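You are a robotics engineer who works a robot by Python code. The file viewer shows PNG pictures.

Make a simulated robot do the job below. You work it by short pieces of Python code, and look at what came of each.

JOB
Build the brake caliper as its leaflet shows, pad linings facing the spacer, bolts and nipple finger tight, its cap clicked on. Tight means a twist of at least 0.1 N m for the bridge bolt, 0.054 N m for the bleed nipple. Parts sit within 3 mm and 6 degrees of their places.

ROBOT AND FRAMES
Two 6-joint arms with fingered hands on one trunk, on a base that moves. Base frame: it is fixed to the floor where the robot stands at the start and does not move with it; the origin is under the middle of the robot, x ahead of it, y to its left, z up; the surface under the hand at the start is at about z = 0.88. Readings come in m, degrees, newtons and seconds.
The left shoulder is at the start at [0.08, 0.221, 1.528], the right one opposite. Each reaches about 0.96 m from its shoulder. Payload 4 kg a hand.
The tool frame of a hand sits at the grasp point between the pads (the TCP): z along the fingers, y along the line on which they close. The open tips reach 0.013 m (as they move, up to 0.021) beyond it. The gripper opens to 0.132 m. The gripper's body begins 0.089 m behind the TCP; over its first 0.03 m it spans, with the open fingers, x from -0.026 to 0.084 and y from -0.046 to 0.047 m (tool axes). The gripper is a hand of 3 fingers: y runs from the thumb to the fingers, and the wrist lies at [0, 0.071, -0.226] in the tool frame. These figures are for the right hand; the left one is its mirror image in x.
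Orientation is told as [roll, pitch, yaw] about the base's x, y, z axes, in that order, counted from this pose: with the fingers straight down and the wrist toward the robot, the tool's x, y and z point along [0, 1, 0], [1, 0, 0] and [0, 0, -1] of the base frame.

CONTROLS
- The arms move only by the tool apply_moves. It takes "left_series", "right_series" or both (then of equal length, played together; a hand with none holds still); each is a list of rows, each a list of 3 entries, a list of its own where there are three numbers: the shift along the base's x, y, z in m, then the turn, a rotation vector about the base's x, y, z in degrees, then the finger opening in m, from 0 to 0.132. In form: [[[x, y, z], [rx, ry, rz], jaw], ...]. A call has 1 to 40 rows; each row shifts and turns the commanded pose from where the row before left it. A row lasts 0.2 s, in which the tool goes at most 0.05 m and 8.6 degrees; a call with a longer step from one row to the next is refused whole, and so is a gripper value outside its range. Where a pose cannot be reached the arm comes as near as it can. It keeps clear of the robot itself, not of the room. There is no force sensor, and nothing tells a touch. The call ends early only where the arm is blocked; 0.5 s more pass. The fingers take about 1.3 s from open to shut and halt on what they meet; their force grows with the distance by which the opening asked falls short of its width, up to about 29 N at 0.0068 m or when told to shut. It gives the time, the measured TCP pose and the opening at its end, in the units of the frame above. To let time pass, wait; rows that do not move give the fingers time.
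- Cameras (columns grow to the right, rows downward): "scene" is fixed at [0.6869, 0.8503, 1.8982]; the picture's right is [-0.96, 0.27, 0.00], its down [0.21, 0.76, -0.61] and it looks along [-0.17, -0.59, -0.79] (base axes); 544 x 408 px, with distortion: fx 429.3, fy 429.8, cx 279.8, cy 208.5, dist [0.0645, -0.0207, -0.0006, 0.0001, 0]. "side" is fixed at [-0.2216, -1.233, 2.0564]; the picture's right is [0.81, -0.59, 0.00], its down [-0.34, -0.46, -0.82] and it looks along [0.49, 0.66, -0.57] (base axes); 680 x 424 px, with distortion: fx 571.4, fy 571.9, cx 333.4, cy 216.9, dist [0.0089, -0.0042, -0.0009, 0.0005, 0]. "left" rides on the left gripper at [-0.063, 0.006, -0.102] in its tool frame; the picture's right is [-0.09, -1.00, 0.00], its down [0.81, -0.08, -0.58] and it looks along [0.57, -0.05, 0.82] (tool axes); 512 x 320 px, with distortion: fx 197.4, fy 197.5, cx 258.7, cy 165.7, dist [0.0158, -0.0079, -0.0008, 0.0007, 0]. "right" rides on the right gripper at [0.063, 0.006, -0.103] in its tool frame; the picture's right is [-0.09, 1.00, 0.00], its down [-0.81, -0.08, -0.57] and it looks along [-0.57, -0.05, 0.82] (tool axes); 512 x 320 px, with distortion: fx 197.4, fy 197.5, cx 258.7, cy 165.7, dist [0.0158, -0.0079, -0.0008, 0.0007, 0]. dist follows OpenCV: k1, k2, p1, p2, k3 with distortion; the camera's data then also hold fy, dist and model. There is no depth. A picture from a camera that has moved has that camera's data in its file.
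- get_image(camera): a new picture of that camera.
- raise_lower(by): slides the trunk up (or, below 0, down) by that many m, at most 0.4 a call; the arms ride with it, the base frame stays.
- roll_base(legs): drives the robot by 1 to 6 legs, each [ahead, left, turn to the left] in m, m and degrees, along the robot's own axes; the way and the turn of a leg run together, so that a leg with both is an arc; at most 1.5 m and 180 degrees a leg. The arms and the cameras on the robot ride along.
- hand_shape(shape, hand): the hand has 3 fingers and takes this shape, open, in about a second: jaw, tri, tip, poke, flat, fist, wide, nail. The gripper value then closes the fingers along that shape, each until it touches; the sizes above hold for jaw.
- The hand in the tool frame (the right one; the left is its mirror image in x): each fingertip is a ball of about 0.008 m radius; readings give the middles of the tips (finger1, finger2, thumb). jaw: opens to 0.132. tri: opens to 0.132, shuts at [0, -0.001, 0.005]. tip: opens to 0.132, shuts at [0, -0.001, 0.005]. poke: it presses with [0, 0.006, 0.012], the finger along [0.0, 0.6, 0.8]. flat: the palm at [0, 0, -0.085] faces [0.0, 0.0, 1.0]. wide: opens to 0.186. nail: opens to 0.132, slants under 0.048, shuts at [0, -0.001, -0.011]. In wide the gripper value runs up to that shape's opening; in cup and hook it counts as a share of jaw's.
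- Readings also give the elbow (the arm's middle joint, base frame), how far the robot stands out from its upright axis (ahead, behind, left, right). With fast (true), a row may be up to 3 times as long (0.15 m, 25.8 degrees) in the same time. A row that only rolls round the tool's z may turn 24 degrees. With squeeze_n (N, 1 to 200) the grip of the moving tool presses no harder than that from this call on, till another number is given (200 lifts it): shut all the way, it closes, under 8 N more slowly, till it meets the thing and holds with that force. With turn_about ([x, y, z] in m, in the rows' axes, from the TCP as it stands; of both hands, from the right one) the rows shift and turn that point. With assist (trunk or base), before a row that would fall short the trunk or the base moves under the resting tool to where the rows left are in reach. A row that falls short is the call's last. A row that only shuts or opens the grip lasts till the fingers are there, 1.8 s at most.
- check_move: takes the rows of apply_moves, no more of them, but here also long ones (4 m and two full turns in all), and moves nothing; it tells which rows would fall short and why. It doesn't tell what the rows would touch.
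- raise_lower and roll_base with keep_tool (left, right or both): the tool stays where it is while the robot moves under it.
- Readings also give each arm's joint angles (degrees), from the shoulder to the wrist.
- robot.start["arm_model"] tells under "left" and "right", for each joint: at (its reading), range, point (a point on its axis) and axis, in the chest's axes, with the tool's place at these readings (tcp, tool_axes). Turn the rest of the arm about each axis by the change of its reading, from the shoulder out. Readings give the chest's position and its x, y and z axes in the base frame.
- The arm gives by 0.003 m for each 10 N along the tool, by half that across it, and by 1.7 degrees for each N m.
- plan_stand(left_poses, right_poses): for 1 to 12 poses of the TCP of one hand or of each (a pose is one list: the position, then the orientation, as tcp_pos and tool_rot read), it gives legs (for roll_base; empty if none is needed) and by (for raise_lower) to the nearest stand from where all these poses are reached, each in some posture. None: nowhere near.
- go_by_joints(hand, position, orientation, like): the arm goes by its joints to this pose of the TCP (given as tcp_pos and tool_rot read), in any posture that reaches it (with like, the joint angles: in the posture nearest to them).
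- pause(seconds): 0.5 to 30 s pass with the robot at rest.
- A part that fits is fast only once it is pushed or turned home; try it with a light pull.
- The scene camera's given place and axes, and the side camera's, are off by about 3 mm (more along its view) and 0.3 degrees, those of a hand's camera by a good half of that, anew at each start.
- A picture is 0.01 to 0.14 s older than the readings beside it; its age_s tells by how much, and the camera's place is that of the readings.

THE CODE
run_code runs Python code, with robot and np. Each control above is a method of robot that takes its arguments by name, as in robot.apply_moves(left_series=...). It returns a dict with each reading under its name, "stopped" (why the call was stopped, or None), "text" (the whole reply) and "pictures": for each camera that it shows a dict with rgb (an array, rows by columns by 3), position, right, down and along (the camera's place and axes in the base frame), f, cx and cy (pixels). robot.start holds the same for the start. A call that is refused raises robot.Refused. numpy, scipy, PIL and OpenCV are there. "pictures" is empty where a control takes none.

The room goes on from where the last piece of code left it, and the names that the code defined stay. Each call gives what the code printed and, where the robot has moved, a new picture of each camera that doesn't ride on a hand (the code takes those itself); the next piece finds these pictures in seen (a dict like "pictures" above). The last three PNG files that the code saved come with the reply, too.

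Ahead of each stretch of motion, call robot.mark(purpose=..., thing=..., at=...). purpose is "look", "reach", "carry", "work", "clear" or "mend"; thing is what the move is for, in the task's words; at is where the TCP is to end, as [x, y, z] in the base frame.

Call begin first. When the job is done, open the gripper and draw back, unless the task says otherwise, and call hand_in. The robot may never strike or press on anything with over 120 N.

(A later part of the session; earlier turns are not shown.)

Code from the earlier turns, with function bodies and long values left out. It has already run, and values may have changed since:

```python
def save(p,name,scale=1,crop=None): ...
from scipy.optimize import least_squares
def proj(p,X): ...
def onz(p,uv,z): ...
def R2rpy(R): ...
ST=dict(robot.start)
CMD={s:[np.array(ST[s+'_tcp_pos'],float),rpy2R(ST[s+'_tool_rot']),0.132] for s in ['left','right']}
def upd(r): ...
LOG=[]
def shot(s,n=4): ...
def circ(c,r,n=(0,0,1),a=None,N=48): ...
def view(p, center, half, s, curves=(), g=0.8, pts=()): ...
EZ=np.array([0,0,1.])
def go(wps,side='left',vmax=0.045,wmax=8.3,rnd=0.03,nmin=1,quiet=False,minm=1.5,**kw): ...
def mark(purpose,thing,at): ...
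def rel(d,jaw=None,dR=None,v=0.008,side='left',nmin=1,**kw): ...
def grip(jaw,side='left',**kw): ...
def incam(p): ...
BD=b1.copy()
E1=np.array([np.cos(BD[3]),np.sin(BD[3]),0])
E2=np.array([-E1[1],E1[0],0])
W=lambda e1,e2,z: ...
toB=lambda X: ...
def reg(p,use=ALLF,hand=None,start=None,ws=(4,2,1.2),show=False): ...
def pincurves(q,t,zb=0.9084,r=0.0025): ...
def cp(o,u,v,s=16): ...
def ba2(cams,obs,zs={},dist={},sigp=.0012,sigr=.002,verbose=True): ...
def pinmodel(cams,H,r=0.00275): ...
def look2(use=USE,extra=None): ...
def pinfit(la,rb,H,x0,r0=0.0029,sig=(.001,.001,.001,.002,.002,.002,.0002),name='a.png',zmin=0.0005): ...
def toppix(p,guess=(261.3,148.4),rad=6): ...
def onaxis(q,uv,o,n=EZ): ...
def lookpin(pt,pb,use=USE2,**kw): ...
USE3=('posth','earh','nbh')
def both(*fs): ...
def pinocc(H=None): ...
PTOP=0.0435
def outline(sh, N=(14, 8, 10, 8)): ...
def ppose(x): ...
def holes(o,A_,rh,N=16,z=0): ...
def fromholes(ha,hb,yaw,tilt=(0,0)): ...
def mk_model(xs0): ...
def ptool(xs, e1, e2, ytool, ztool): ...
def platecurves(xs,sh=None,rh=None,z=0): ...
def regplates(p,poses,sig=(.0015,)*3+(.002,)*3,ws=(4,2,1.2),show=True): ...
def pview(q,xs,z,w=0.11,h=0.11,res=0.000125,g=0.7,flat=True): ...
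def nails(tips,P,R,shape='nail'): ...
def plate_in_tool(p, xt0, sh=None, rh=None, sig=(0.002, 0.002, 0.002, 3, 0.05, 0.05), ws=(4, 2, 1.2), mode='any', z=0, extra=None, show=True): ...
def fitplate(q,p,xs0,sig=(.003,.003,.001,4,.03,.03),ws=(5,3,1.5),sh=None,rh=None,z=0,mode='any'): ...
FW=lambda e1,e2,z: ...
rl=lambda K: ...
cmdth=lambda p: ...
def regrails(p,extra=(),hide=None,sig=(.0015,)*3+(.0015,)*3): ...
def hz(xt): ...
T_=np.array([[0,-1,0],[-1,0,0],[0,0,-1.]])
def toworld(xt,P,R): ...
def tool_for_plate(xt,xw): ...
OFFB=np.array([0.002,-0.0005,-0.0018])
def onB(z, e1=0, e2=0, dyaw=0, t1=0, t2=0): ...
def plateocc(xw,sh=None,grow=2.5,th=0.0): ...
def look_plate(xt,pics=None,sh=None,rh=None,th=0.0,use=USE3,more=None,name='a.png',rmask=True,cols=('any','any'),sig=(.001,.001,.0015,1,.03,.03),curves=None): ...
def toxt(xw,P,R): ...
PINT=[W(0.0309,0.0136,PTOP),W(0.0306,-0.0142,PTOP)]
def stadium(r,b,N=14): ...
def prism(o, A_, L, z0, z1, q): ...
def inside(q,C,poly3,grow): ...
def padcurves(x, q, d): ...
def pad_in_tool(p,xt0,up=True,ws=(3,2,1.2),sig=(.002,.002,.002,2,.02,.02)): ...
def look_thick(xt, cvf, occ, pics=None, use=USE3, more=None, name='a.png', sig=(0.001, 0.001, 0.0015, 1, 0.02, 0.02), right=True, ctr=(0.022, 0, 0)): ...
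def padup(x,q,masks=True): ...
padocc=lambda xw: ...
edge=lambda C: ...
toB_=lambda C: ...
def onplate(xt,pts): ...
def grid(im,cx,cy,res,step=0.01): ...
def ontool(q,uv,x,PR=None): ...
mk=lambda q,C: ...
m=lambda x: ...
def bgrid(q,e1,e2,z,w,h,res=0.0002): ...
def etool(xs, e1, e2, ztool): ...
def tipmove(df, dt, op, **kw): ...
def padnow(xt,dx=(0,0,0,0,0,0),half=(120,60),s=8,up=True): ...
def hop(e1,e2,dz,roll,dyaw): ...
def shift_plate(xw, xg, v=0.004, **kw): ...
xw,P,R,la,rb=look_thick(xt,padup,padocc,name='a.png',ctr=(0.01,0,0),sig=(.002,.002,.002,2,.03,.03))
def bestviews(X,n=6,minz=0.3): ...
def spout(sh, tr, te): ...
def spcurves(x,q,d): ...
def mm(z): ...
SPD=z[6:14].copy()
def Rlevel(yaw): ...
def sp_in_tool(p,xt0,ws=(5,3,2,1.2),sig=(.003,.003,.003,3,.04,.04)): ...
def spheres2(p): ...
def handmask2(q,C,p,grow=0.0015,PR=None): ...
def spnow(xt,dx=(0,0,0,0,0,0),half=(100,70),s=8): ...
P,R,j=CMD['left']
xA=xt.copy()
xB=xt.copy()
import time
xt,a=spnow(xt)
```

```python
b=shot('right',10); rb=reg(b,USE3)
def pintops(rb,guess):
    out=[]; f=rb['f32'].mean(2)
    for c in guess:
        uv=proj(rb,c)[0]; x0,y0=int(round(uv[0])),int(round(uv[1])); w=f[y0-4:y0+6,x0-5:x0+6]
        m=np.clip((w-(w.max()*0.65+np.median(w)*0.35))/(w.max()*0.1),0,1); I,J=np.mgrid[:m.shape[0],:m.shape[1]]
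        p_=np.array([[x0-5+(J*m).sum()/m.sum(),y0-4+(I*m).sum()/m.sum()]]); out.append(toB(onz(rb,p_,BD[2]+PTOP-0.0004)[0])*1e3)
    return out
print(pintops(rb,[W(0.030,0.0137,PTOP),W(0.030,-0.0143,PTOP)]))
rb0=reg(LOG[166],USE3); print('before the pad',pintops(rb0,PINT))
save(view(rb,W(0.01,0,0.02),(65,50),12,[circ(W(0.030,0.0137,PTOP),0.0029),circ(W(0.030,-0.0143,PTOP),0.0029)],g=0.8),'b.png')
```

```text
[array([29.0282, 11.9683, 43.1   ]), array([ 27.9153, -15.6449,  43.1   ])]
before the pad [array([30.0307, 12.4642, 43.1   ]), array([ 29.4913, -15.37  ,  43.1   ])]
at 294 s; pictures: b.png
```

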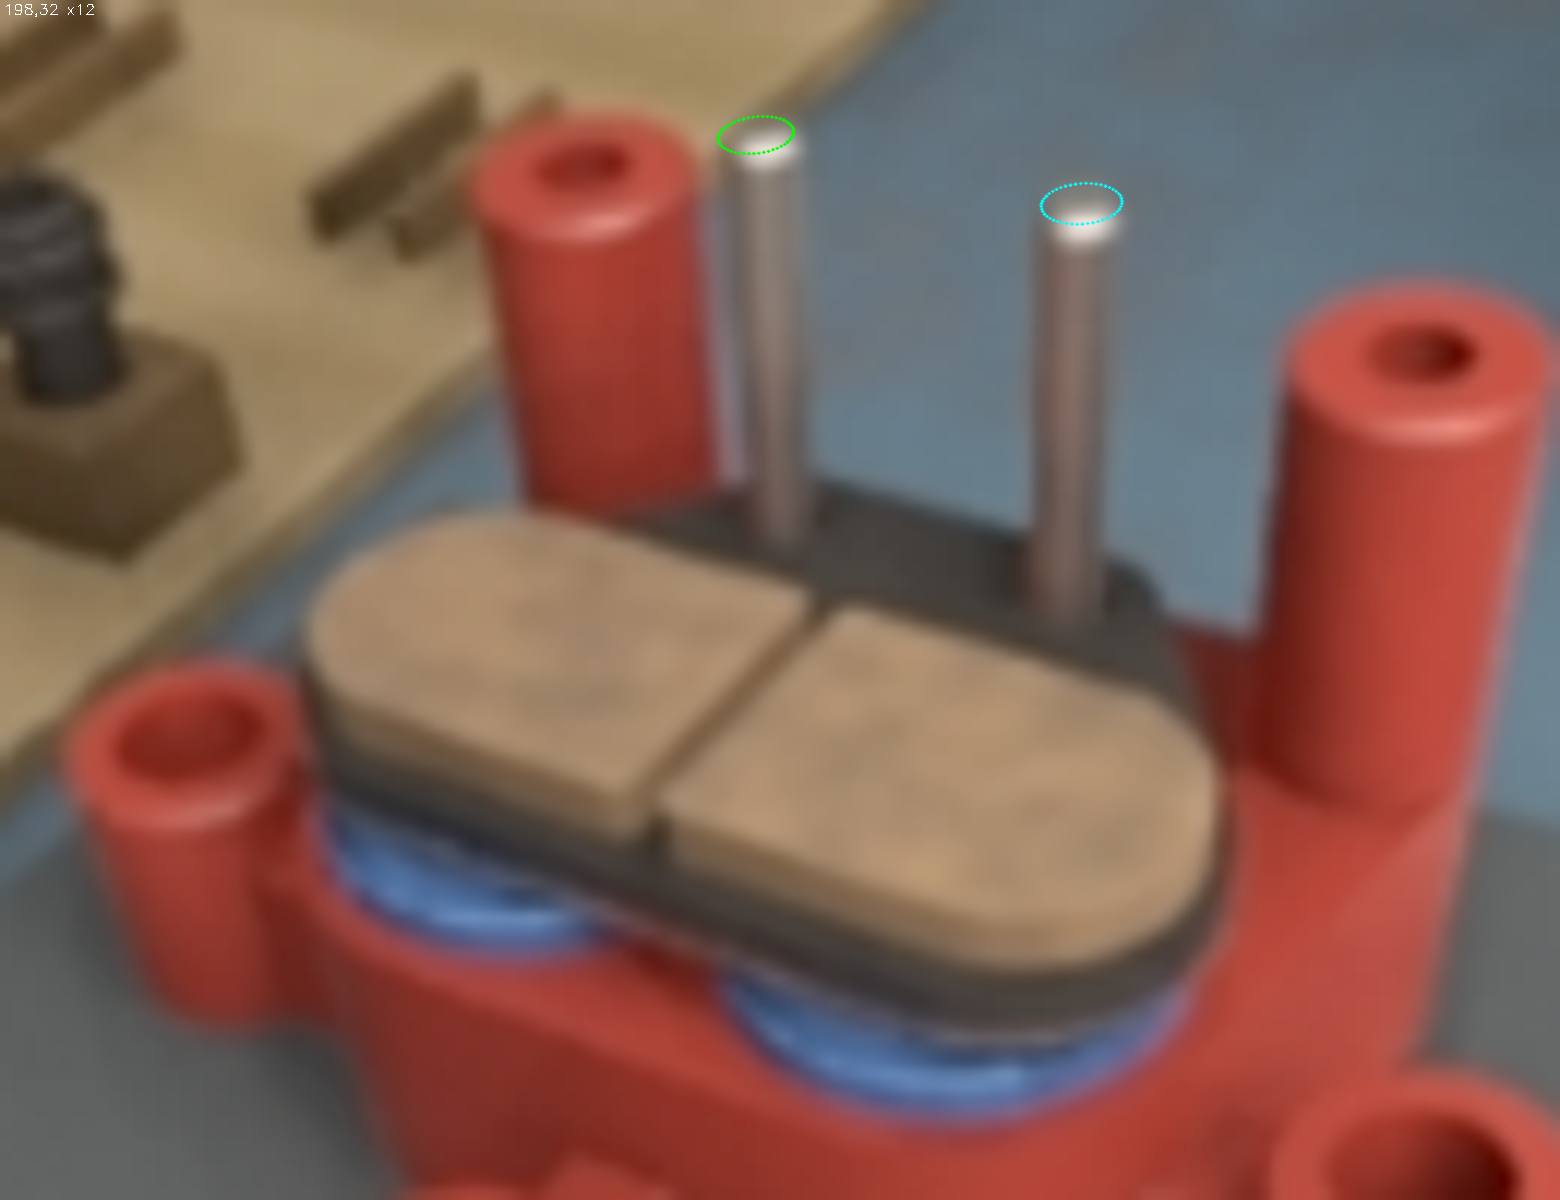

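```python
def pintopsL(la,guess):
    out=[]
    for c in guess:
        uv=proj(la,c)[0]; t_=toppix(la,uv-0.5,rad=8); out.append(onz(la,t_[None,:2],BD[2]+PTOP)[0]); print(t_,toB(out[-1])*1e3)
    return out
pl=pintopsL(la,[W(0.030,0.0134,PTOP),W(0.0292,-0.0144,PTOP)])
PINT=[(pl[0]+W(0.0301,0.0131,PTOP))/2,(pl[1]+W(0.0291,-0.0145,PTOP))/2]; c=[toB(v) for v in PINT]; print(c)
def overpins(z,**kw):
    c=[toB(v) for v in PINT]; m_=(c[0]+c[1])/2; return onB(z,e1=m_[0]-0.029,e2=m_[1],dyaw=-np.degrees((c[0][0]-c[1][0])/0.028),**kw)
xh=overpins(PTOP+0.005+0.006); Ph,Rh=tool_for_plate(xt,xh); print(Ph,R2rpy(Rh))
P,R,j=CMD['left']
wps=[(P+[0,0,0.05],R,0.0,0.02),(Ph+OFFB+E2*0.10+EZ*0.008,Rh,0.0,0.036),(Ph+OFFB+EZ*0.007+E2*0.012,Rh,0.0,0.028),(Ph+OFFB,Rh,0.0,0.008)]
go(wps,rnd=0.025)
xA=xt.copy(); xt,a=spnow(xt); print('slip',xt-xA)
def spcv(x,q,masks=True):
    Cs,near=spcurves(x,q,SPD); Cs=Cs[1:]
    return Cs,([np.ones(len(C),bool) for C in Cs] if masks else None)
def spocc(xw):
    def f(q,C):
        o,A_=ppose(xw); L=spout(SPD[3:],SPD[1],SPD[2]); return ~inside(q,C,o+L@A_.T,2)&~inside(q,C,o+L@A_.T-A_[:,2]*SPD[0],2)
    return f
xw,P,R,la,rb=look_thick(xt,spcv,spocc,pics=(a,shot('right',8)),name='b.png')
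```

```text
[304.0605 167.5899  52.6552] [29.9833 13.5465 43.5   ]
[291.401  209.5026  39.7107] [ 29.1721 -13.9675  43.5   ]
[array([0.03  , 0.0133, 0.0435]), array([ 0.0291, -0.0142,  0.0435])]
[ 0.5938 -0.062   0.9881] [  10.0082   -2.5777 -170.4681]
left pos [ 0.594  -0.0626  0.9875] rot [9.9, -3.0, -170.5] err mm [-1.8 -0.1  1.2] deg [ 0.   0.4 -0. ] open 0.0558 q [-33.2, 12.6, 0.0, 81.8, -20.8, -61.8, -128.9] t 298.2
n 28 median px 0.29 sd [0.0003 0.0007 0.0012 0.9243 0.0152 0.0282]
[-0.0048  0.0007 -0.0053 -3.4871 -0.0582 -0.1807] [array([-35.9,   9.2,  -0.6]), array([-26.5, -13.4,   3.9]), array([40.5,  2.2, -0.6])] [[-0.012, 0.0401, 0.0059], [0.0116, 0.0322, 0.0051], [-0.0005, -0.0357, 0.0036]]
slip [ 0.0004  0.     -0.0011 -0.0837 -0.0124 -0.0042]
n 44 median px 0.25 sd [0.0003 0.0003 0.0004 0.6291 0.0126 0.011 ]
holes [array([30.6156, 14.0087, 52.2226]), array([ 28.8016, -13.9324,  52.1647])] yaw -3.71 tilt [ 0.0213 -0.0035  0.9998] pred [29.1223  0.0035 52.979 ] -1.81 corr [ 0.0055  0.2654  0.5749 -1.3603 -0.4368 -2.8827] [ 0.914   0.3263 -0.4728  0.7706 -1.7963  1.22  ]
at 298 s; pictures: scene, side, a.png, b.png
```

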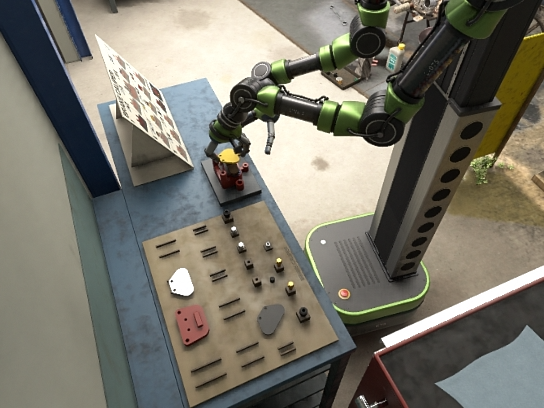

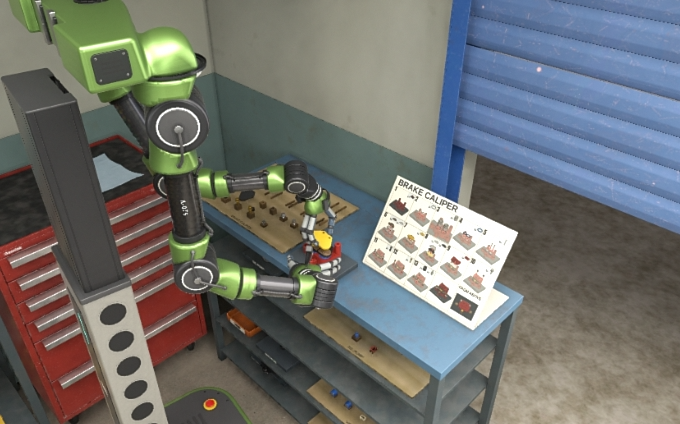

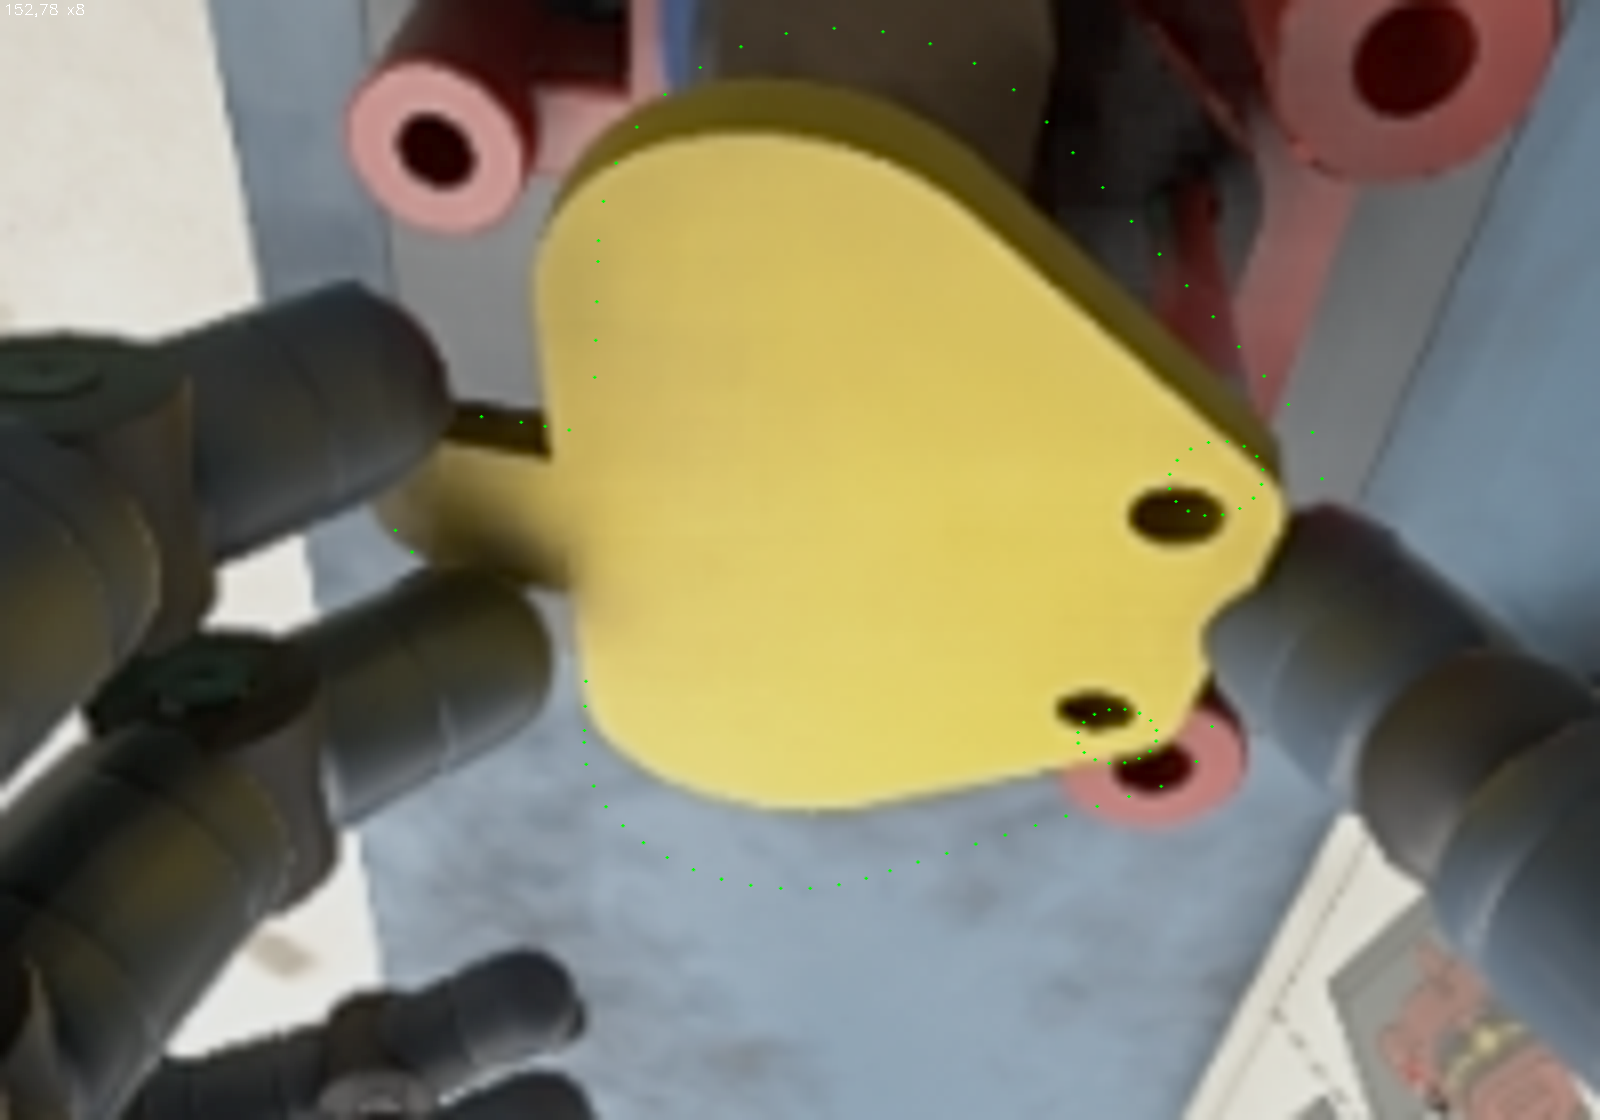

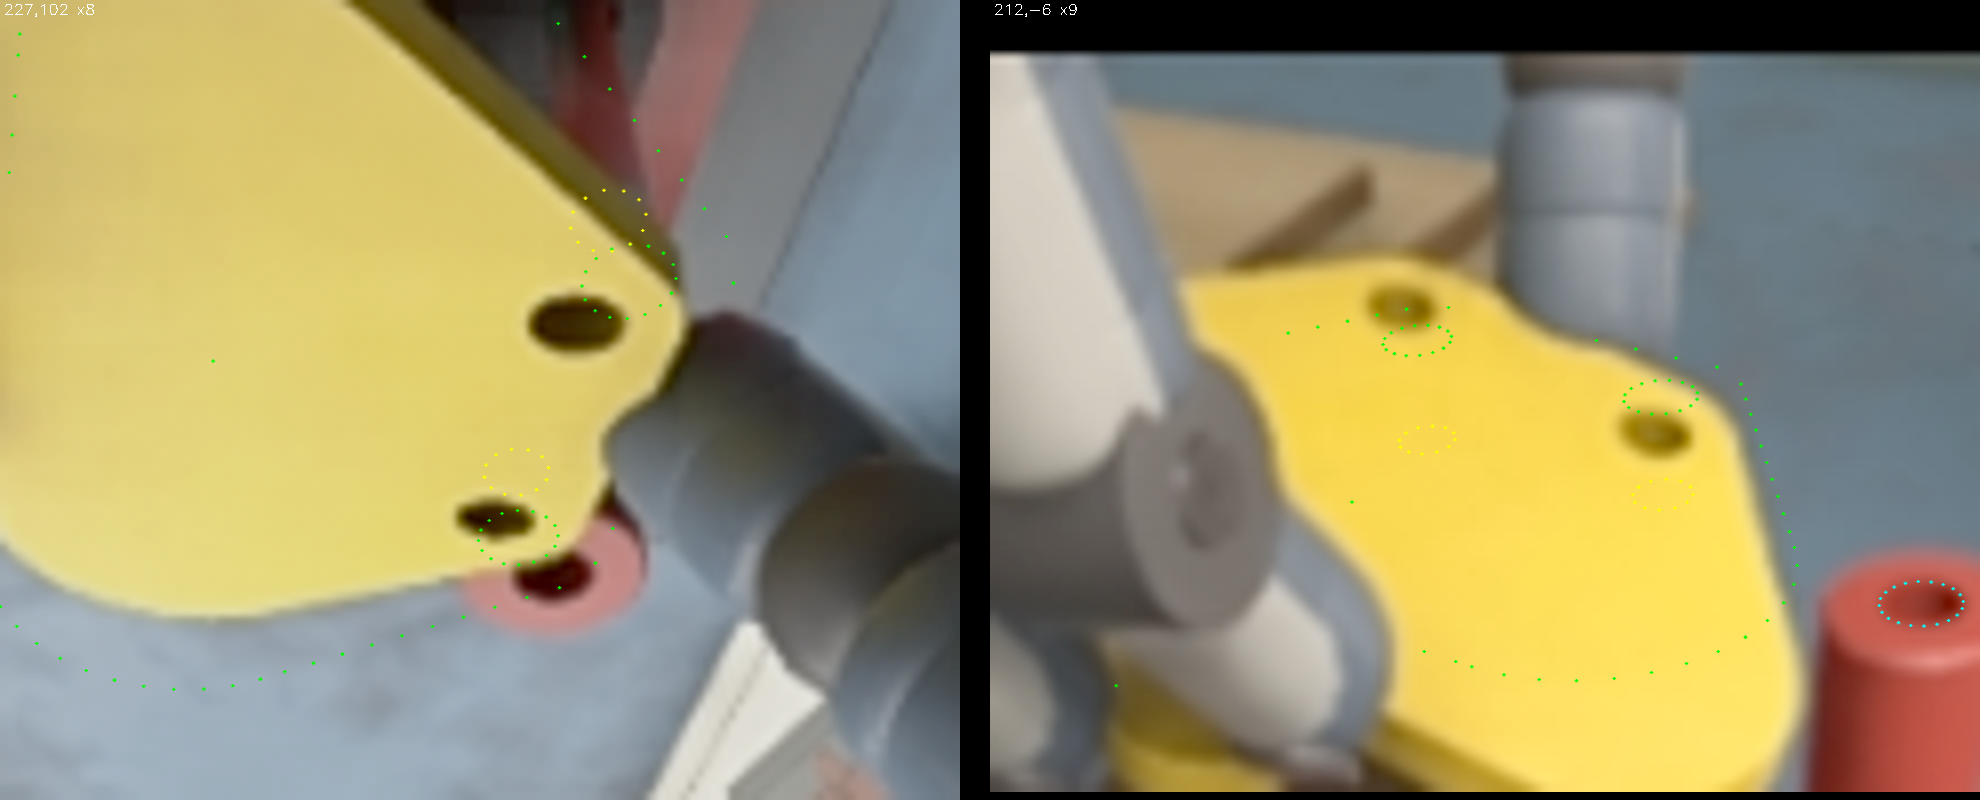

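```python
t=incam(a); 
# start from the two holes and the outline picked in the picture
uvh=[(152+1177/8-.44,78+516/8-.44),(152+1095/8-.44,78+711/8-.44)]
def f(x):
    o,A_=ppose(x); return np.r_[np.concatenate([proj(t,T_@(o+A_@[0.029,s*0.014,0]))[0]-np.array(u_) for s,u_ in zip((1,-1),uvh)]),
       proj(t,T_@(o+A_@[-0.017,0.009,0]))[0]-[152+553/8-.44,78+457/8-.44],proj(t,T_@(o+A_@[-0.017,-0.009,0]))[0]-[152+572/8-.44,78+590/8-.44]]
s_=least_squares(f,[-0.005,0,-0.004,-3,-0.05,-0.5],x_scale=[.001,.001,.001,1,.02,.02]); print(s_.x,s_.fun)
xt,t=sp_in_tool(a,s_.x); print(xt,onplate(xt,a['tips']))
xw,P,R,la,rb=look_thick(xt,spcv,spocc,pics=(a,shot('right',8)),name='b.png',ctr=(0.005,0,0))
save(view(t,T_@xt[:3],(100,70),8,[t['feat']]),'a.png')
o,A_=ppose(xw); L=spout(SPD[3:],SPD[1],SPD[2]); Bt=np.array([toB(v) for v in o+L@A_.T-A_[:,2]*SPD[0]]); print('lowest',Bt[Bt[:,2].argmin()],np.degrees(np.arccos(A_[2,2])))
save(view(rb,W(0.0,0,0.03),(75,55),10,g=0.8),'c.png')
```

```text
[-0.0072 -0.0002 -0.0061 -2.2637 -0.1193 -0.4587] [-0.0337  0.0841  0.0427 -0.0933  0.0188 -0.1368 -0.0229  0.1464]
n 98 median px 0.09 sd [0.0001 0.0002 0.0004 0.2536 0.006  0.0059]
[-0.0072 -0.0007 -0.0063 -2.0918 -0.1062 -0.4469] [array([-33.2,  11.8,  -1.6]), array([-24.4,  -9.4,   7.9]), array([42.9,  2. , -2.2])]
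n 169 median px 0.10 sd [0.0001 0.0001 0.0001 0.2284 0.0048 0.0033]
holes [array([26.5759, 12.8379, 56.6946]), array([ 26.8819, -14.3458,  49.9899])] yaw 0.04 tilt [-0.0415 -0.2397  0.97  ] pred [26.6724 -0.6445 53.4465] -0.06 corr [-0.0568  0.2403  0.5966 -1.4691 -0.6178 -1.8398] [ 0.9577  0.3359 -0.4686  0.8322 -2.0438  1.2414]
lowest [-0.0047 -0.0401  0.0371] 14.079245689148006
at 298 s; pictures: b.png, a.png, c.png
```

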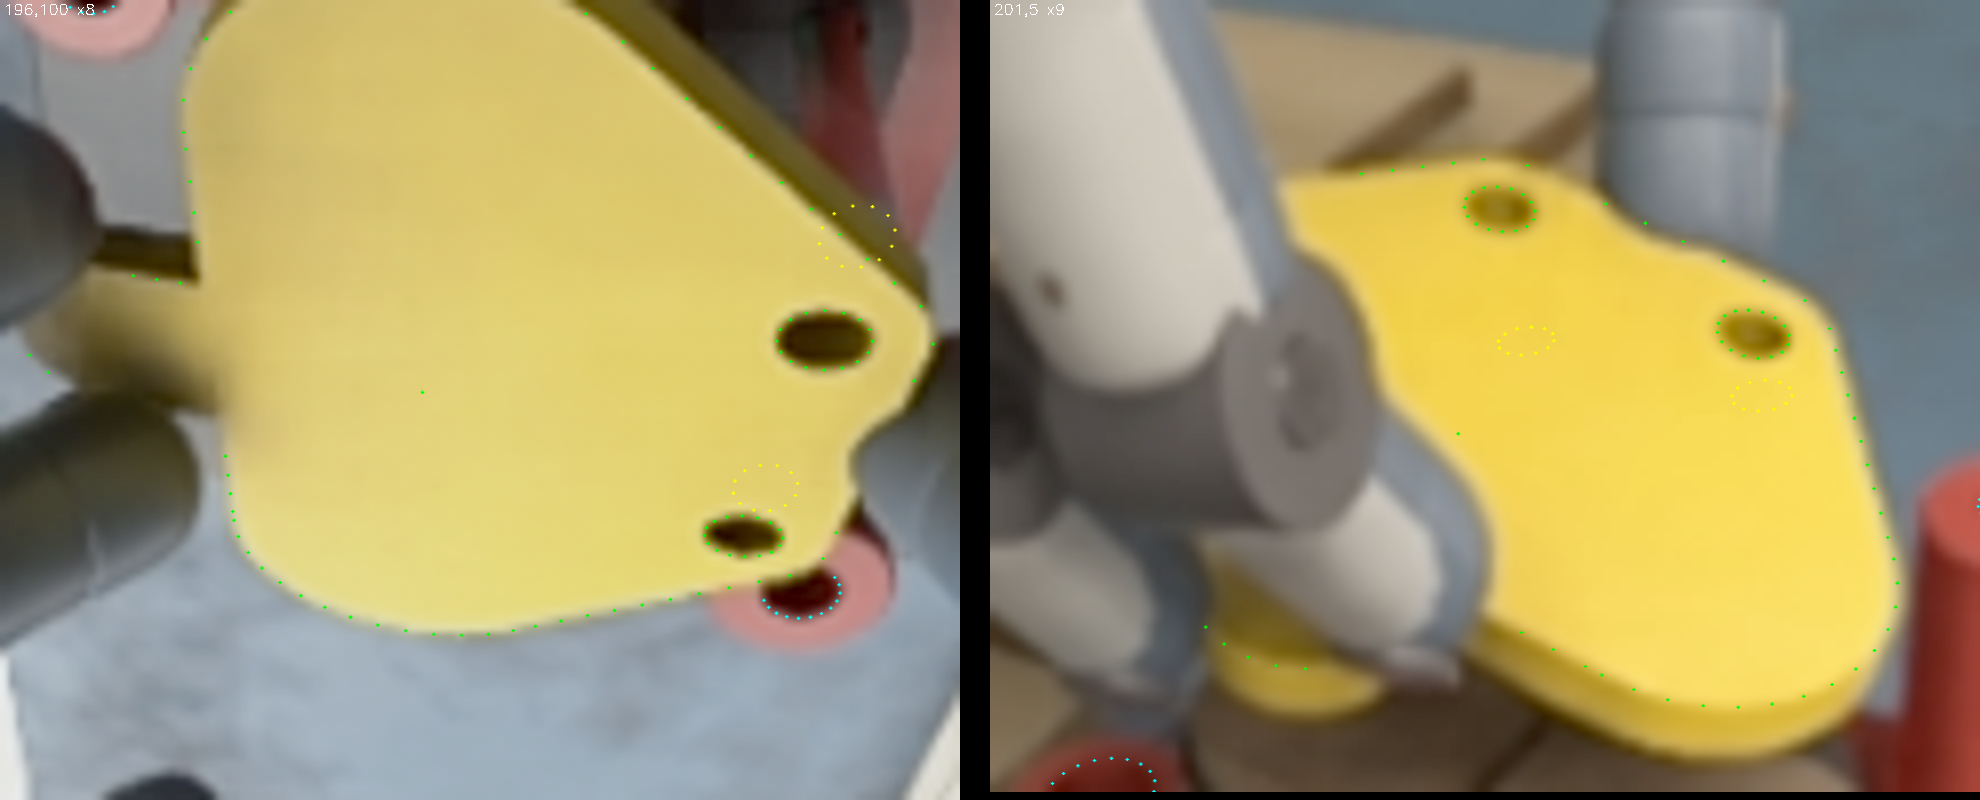

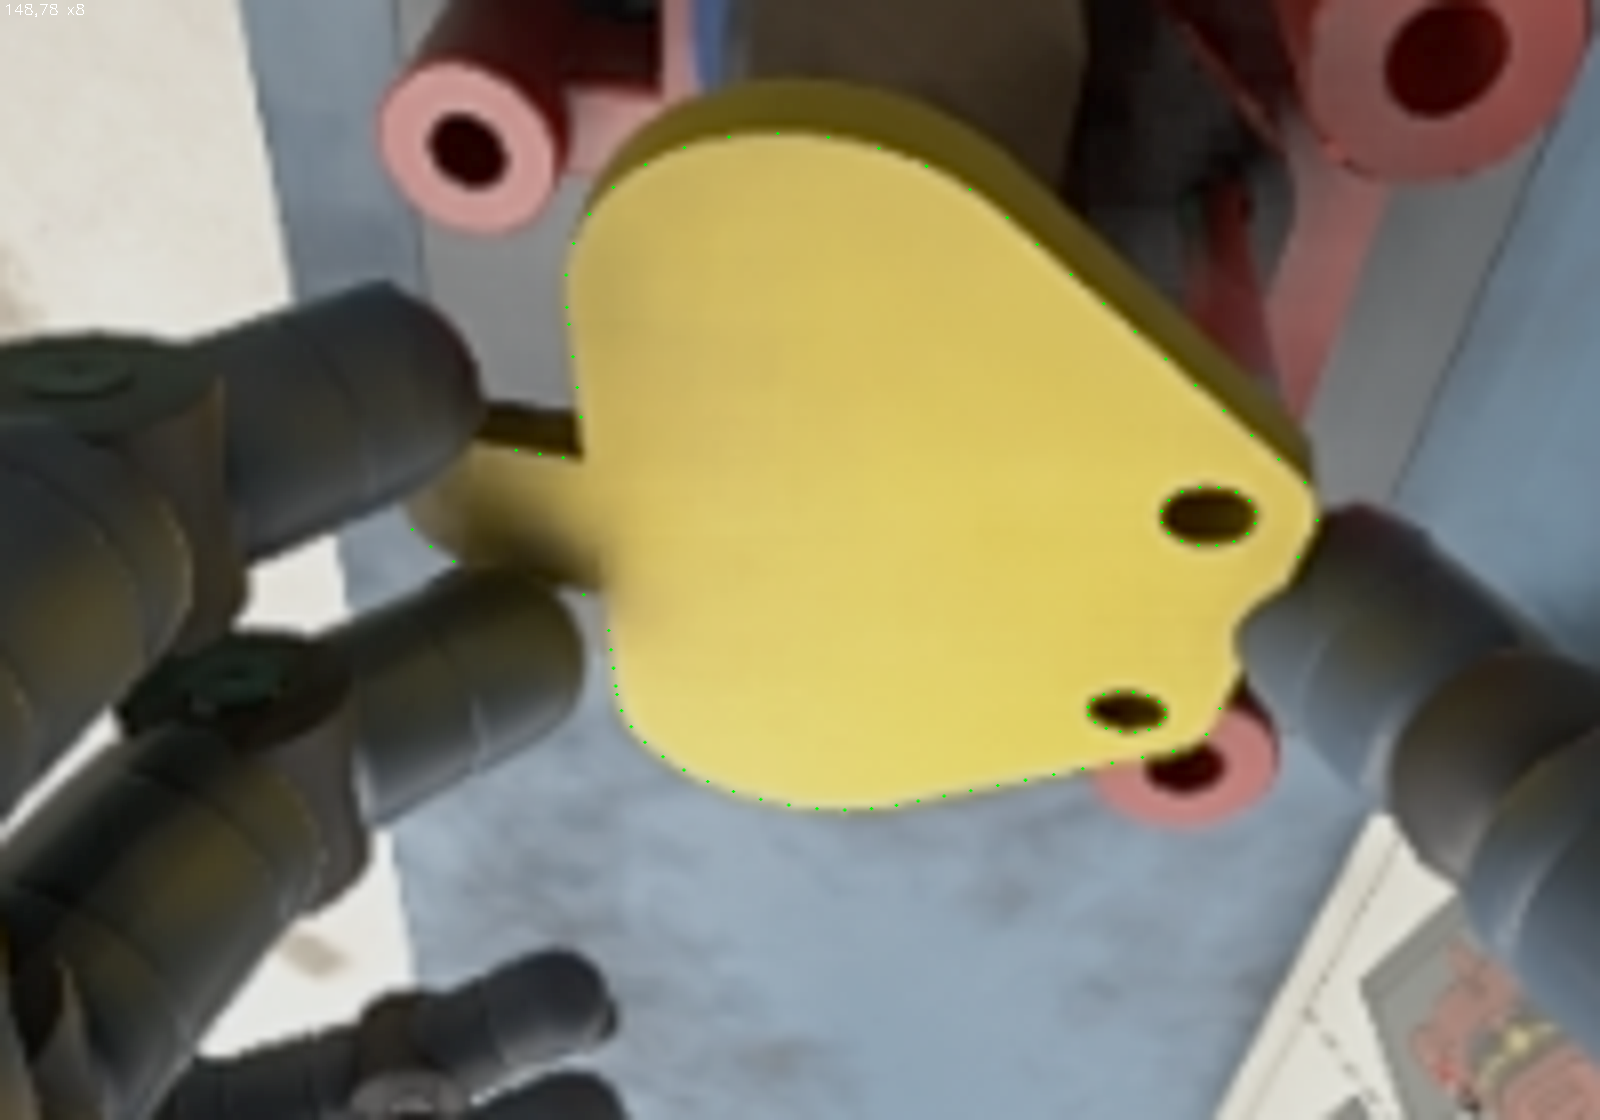

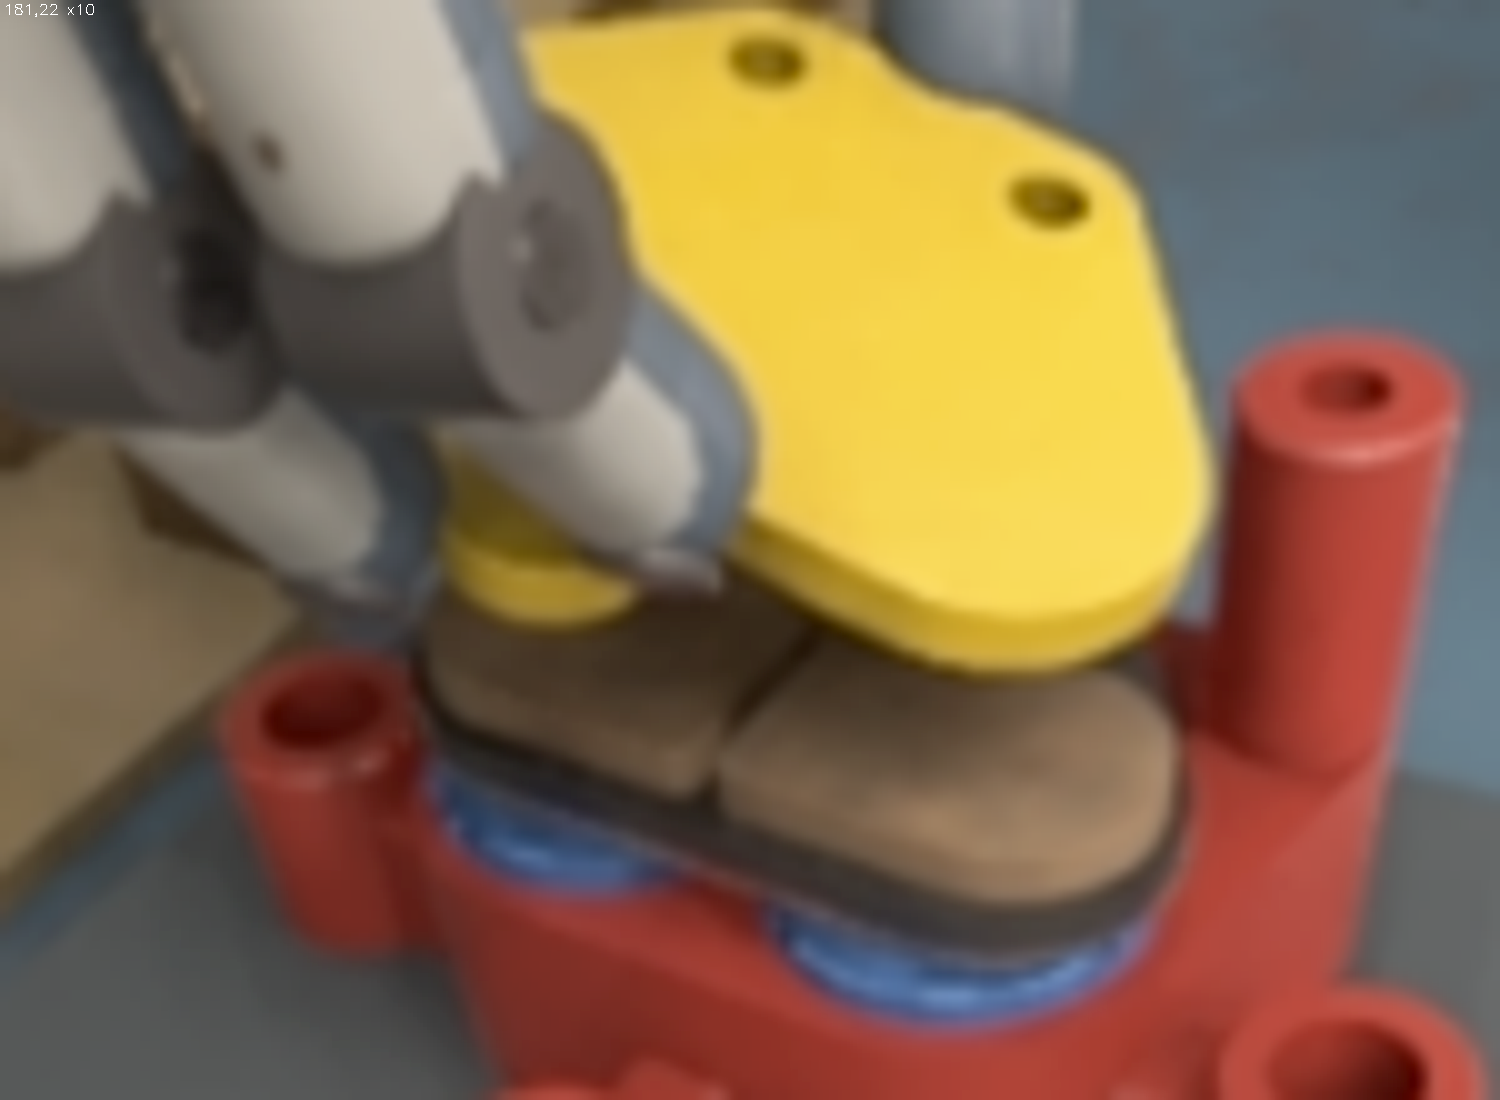

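```python
xt=toxt(xw,P,R); xA=xt.copy()
xg=overpins(PTOP+0.005+0.0045)
shift_plate(xw,xg,wmax=4)
xt,a=spnow(xt); print('slip',xt-xA)
xw,P,R,la,rb=look_thick(xt,spcv,spocc,pics=(a,shot('right',8)),name='b.png'); print([toB(c)*1e3 for c in PINT])
```

```text
left pos [ 0.5978 -0.059   0.9878] rot [24.0, -5.1, -173.6] err mm [-0.8  0.8  1.3] deg [-0.1 -0.1  0. ] open 0.0558 q [-26.2, 8.8, 0.0, 84.5, -3.6, -52.2, -136.4] t 299.6
n 97 median px 0.09 sd [0.0001 0.0002 0.0004 0.2545 0.006  0.0058]
[-0.0072 -0.0006 -0.0063 -2.043  -0.106  -0.4493] [array([-33.1,  11.8,  -1.6]), array([-24.3,  -9.4,   8. ]), array([42.9,  2. , -2.1])] [[-0.012, 0.0401, 0.0059], [0.0116, 0.0322, 0.0051], [-0.0005, -0.0357, 0.0036]]
slip [-0.0001  0.0002  0.0001 -0.054  -0.0011 -0.0057]
n 173 median px 0.08 sd [0.0001 0.0001 0.0001 0.2265 0.0036 0.0029]
holes [array([30.4246, 14.572 , 52.844 ]), array([ 29.6945, -13.4184,  52.8141])] yaw -1.49 tilt [-0.003 -0.001  1.   ] pred [30.0255  0.6624 52.8922] -1.55 corr [-1.4232 -1.3108 -0.6183  0.4715 -0.2689 -3.9792] [ 0.7544  0.2516 -0.4483  0.6803 -1.0919  1.4827]
[array([30.0416, 13.3233, 43.5   ]), array([ 29.136 , -14.2337,  43.5   ])]
at 300 s; pictures: scene, side, a.png, b.png
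```

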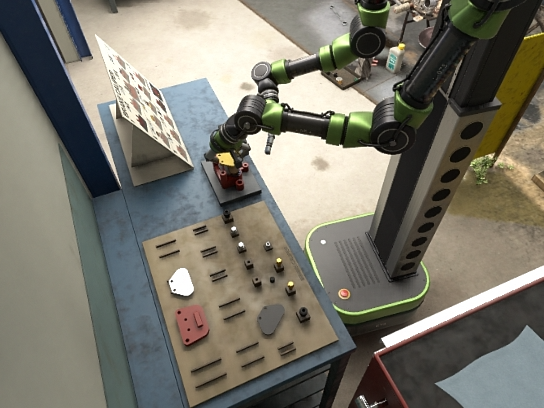

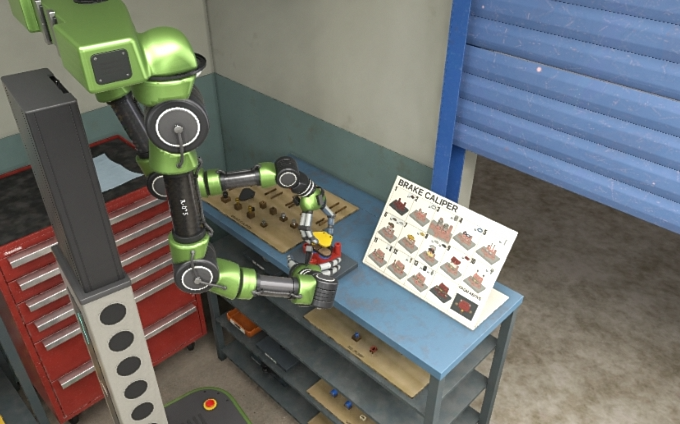

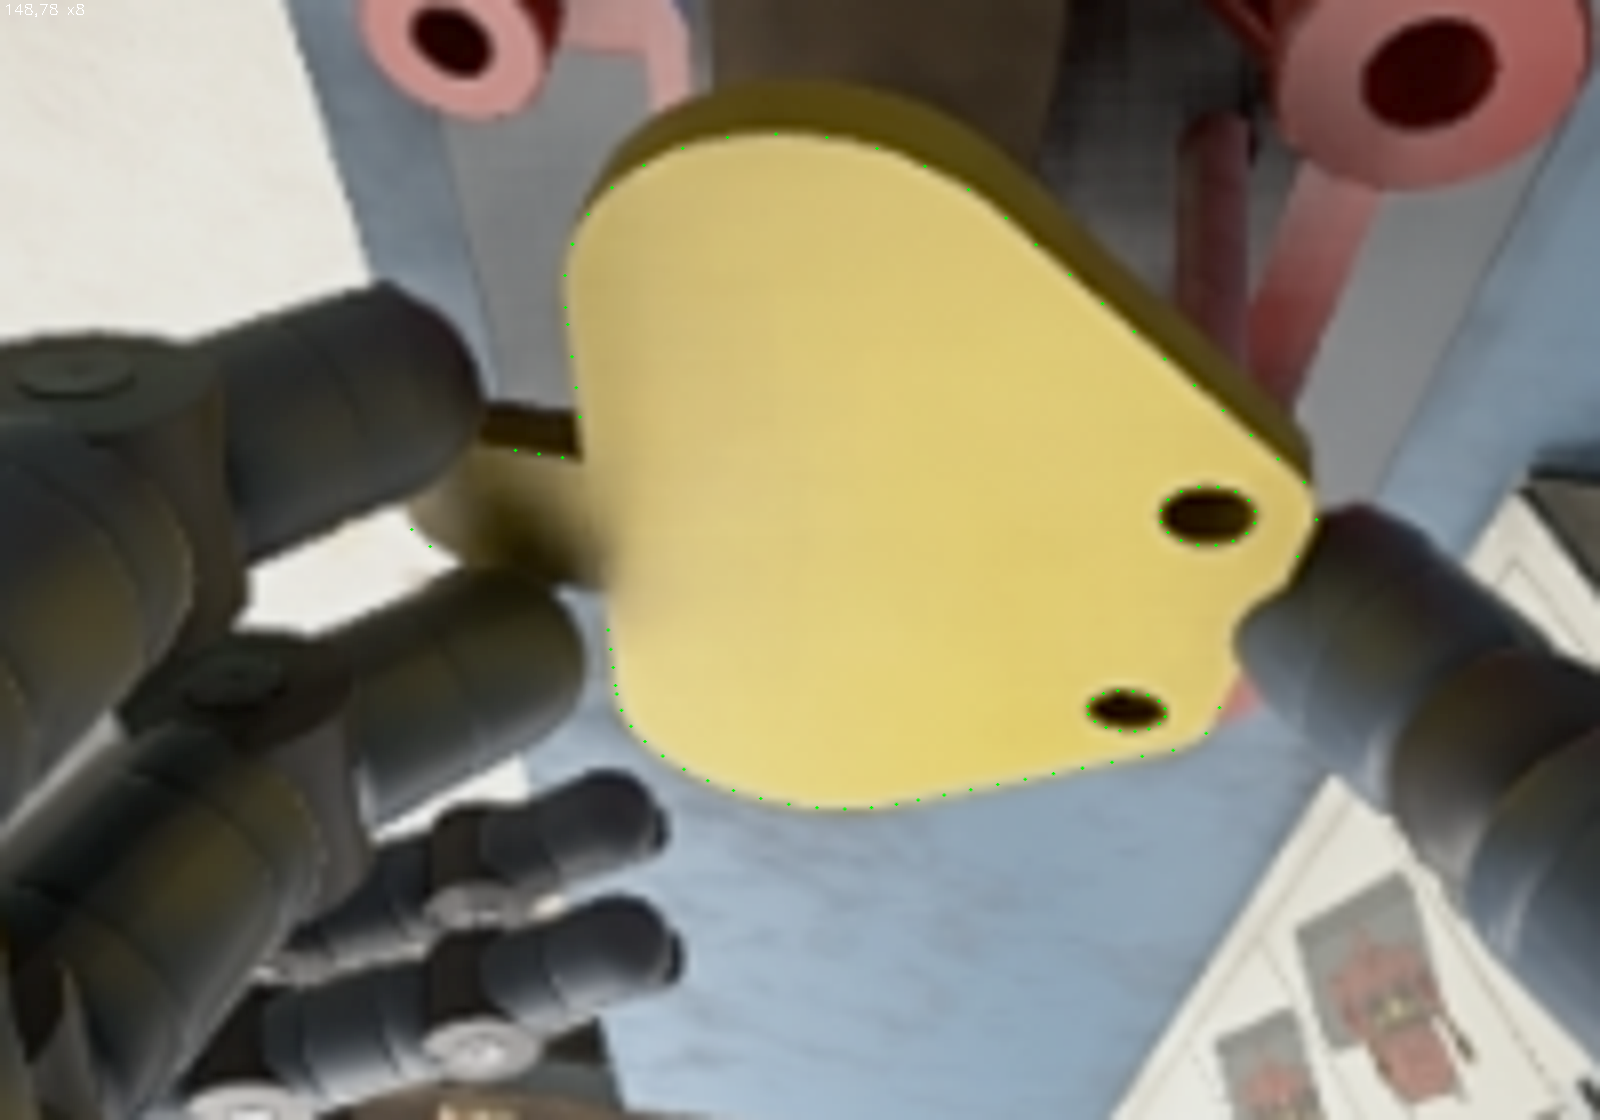

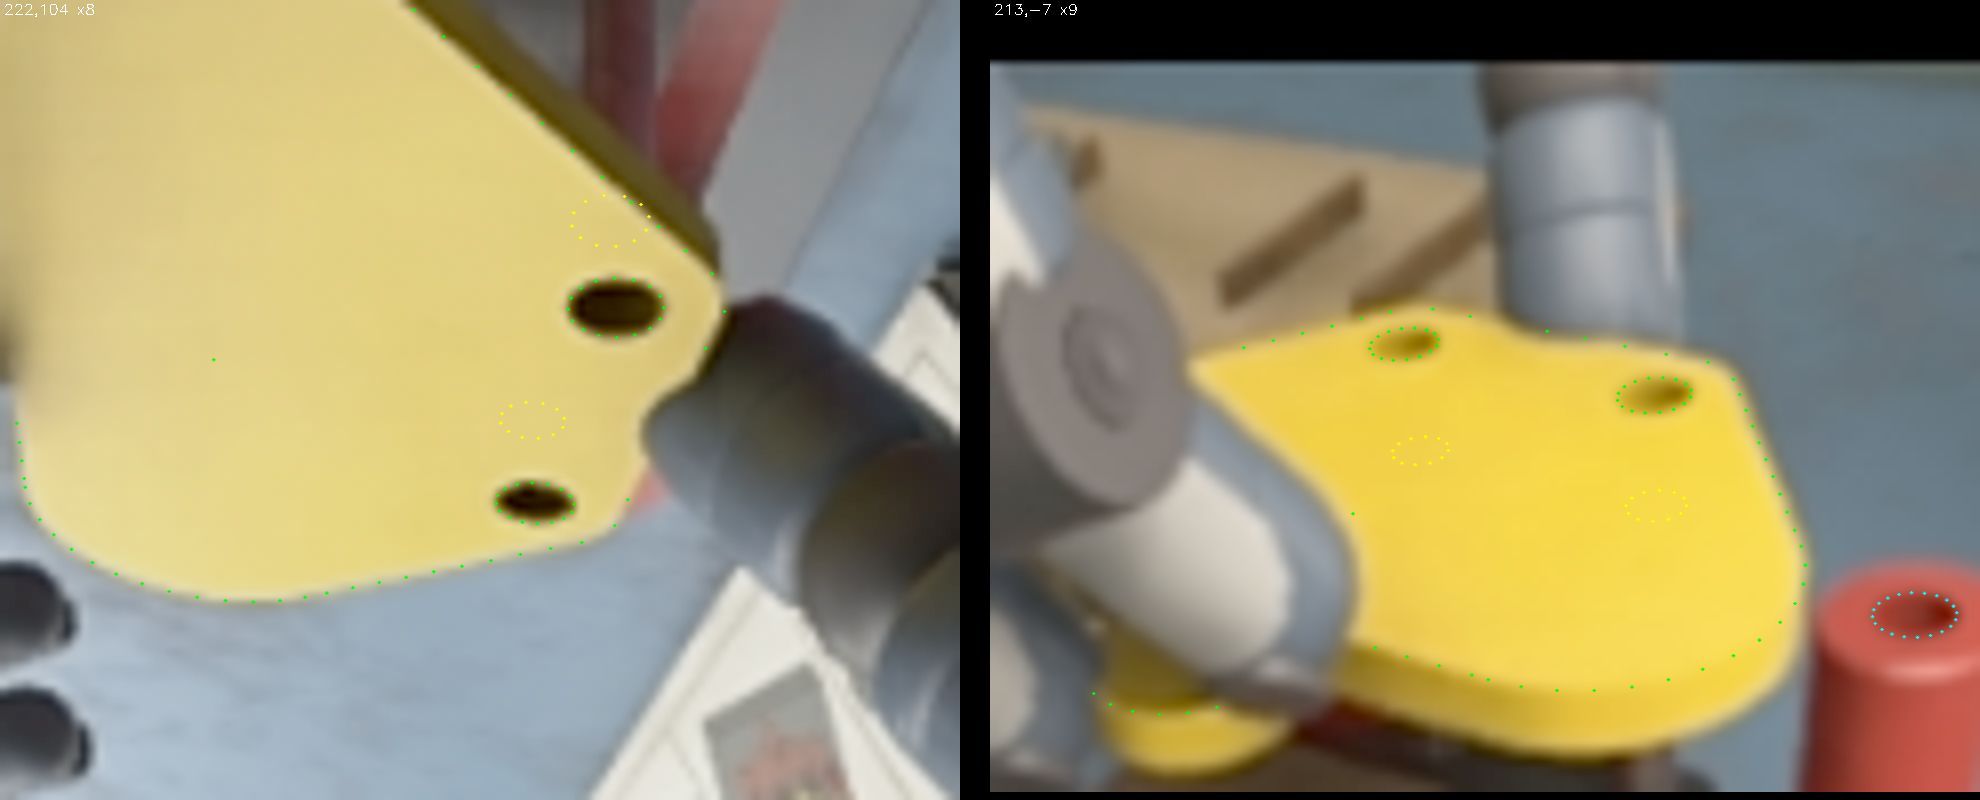

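```python
rel(-E1*0.0005-E2*0.001-EZ*0.0034,v=0.002)
xw,P,R,la,rb=look_thick(xt,spcv,spocc,name='b.png'); print(toxt(xw,P,R)-xA)
```

```text
left pos [ 0.5969 -0.0601  0.9831] rot [24.0, -5.1, -173.6] err mm [-1.3  0.8  0. ] deg [-0.1 -0.1  0. ] open 0.0558 q [-26.4, 8.9, 0.0, 83.7, -3.8, -51.5, -136.0] t 300.4
n 171 median px 0.11 sd [0.0001 0.0001 0.0001 0.2304 0.0038 0.003 ]
holes [array([30.039 , 13.0071, 48.979 ]), array([ 29.3436, -14.9843,  48.9541])] yaw -1.42 tilt [-0.003  -0.0008  1.    ] pred [29.6519 -0.9717 48.9633] -1.5 corr [-1.2704 -0.6533 -0.4956  0.8547 -0.6268 -4.8054] [ 0.7672  0.2459 -0.4802  0.4459 -1.3403  1.2541]
[-0.0001  0.0001  0.0001  0.047   0.0004 -0.0033]
at 300 s; pictures: scene, side, b.png
```

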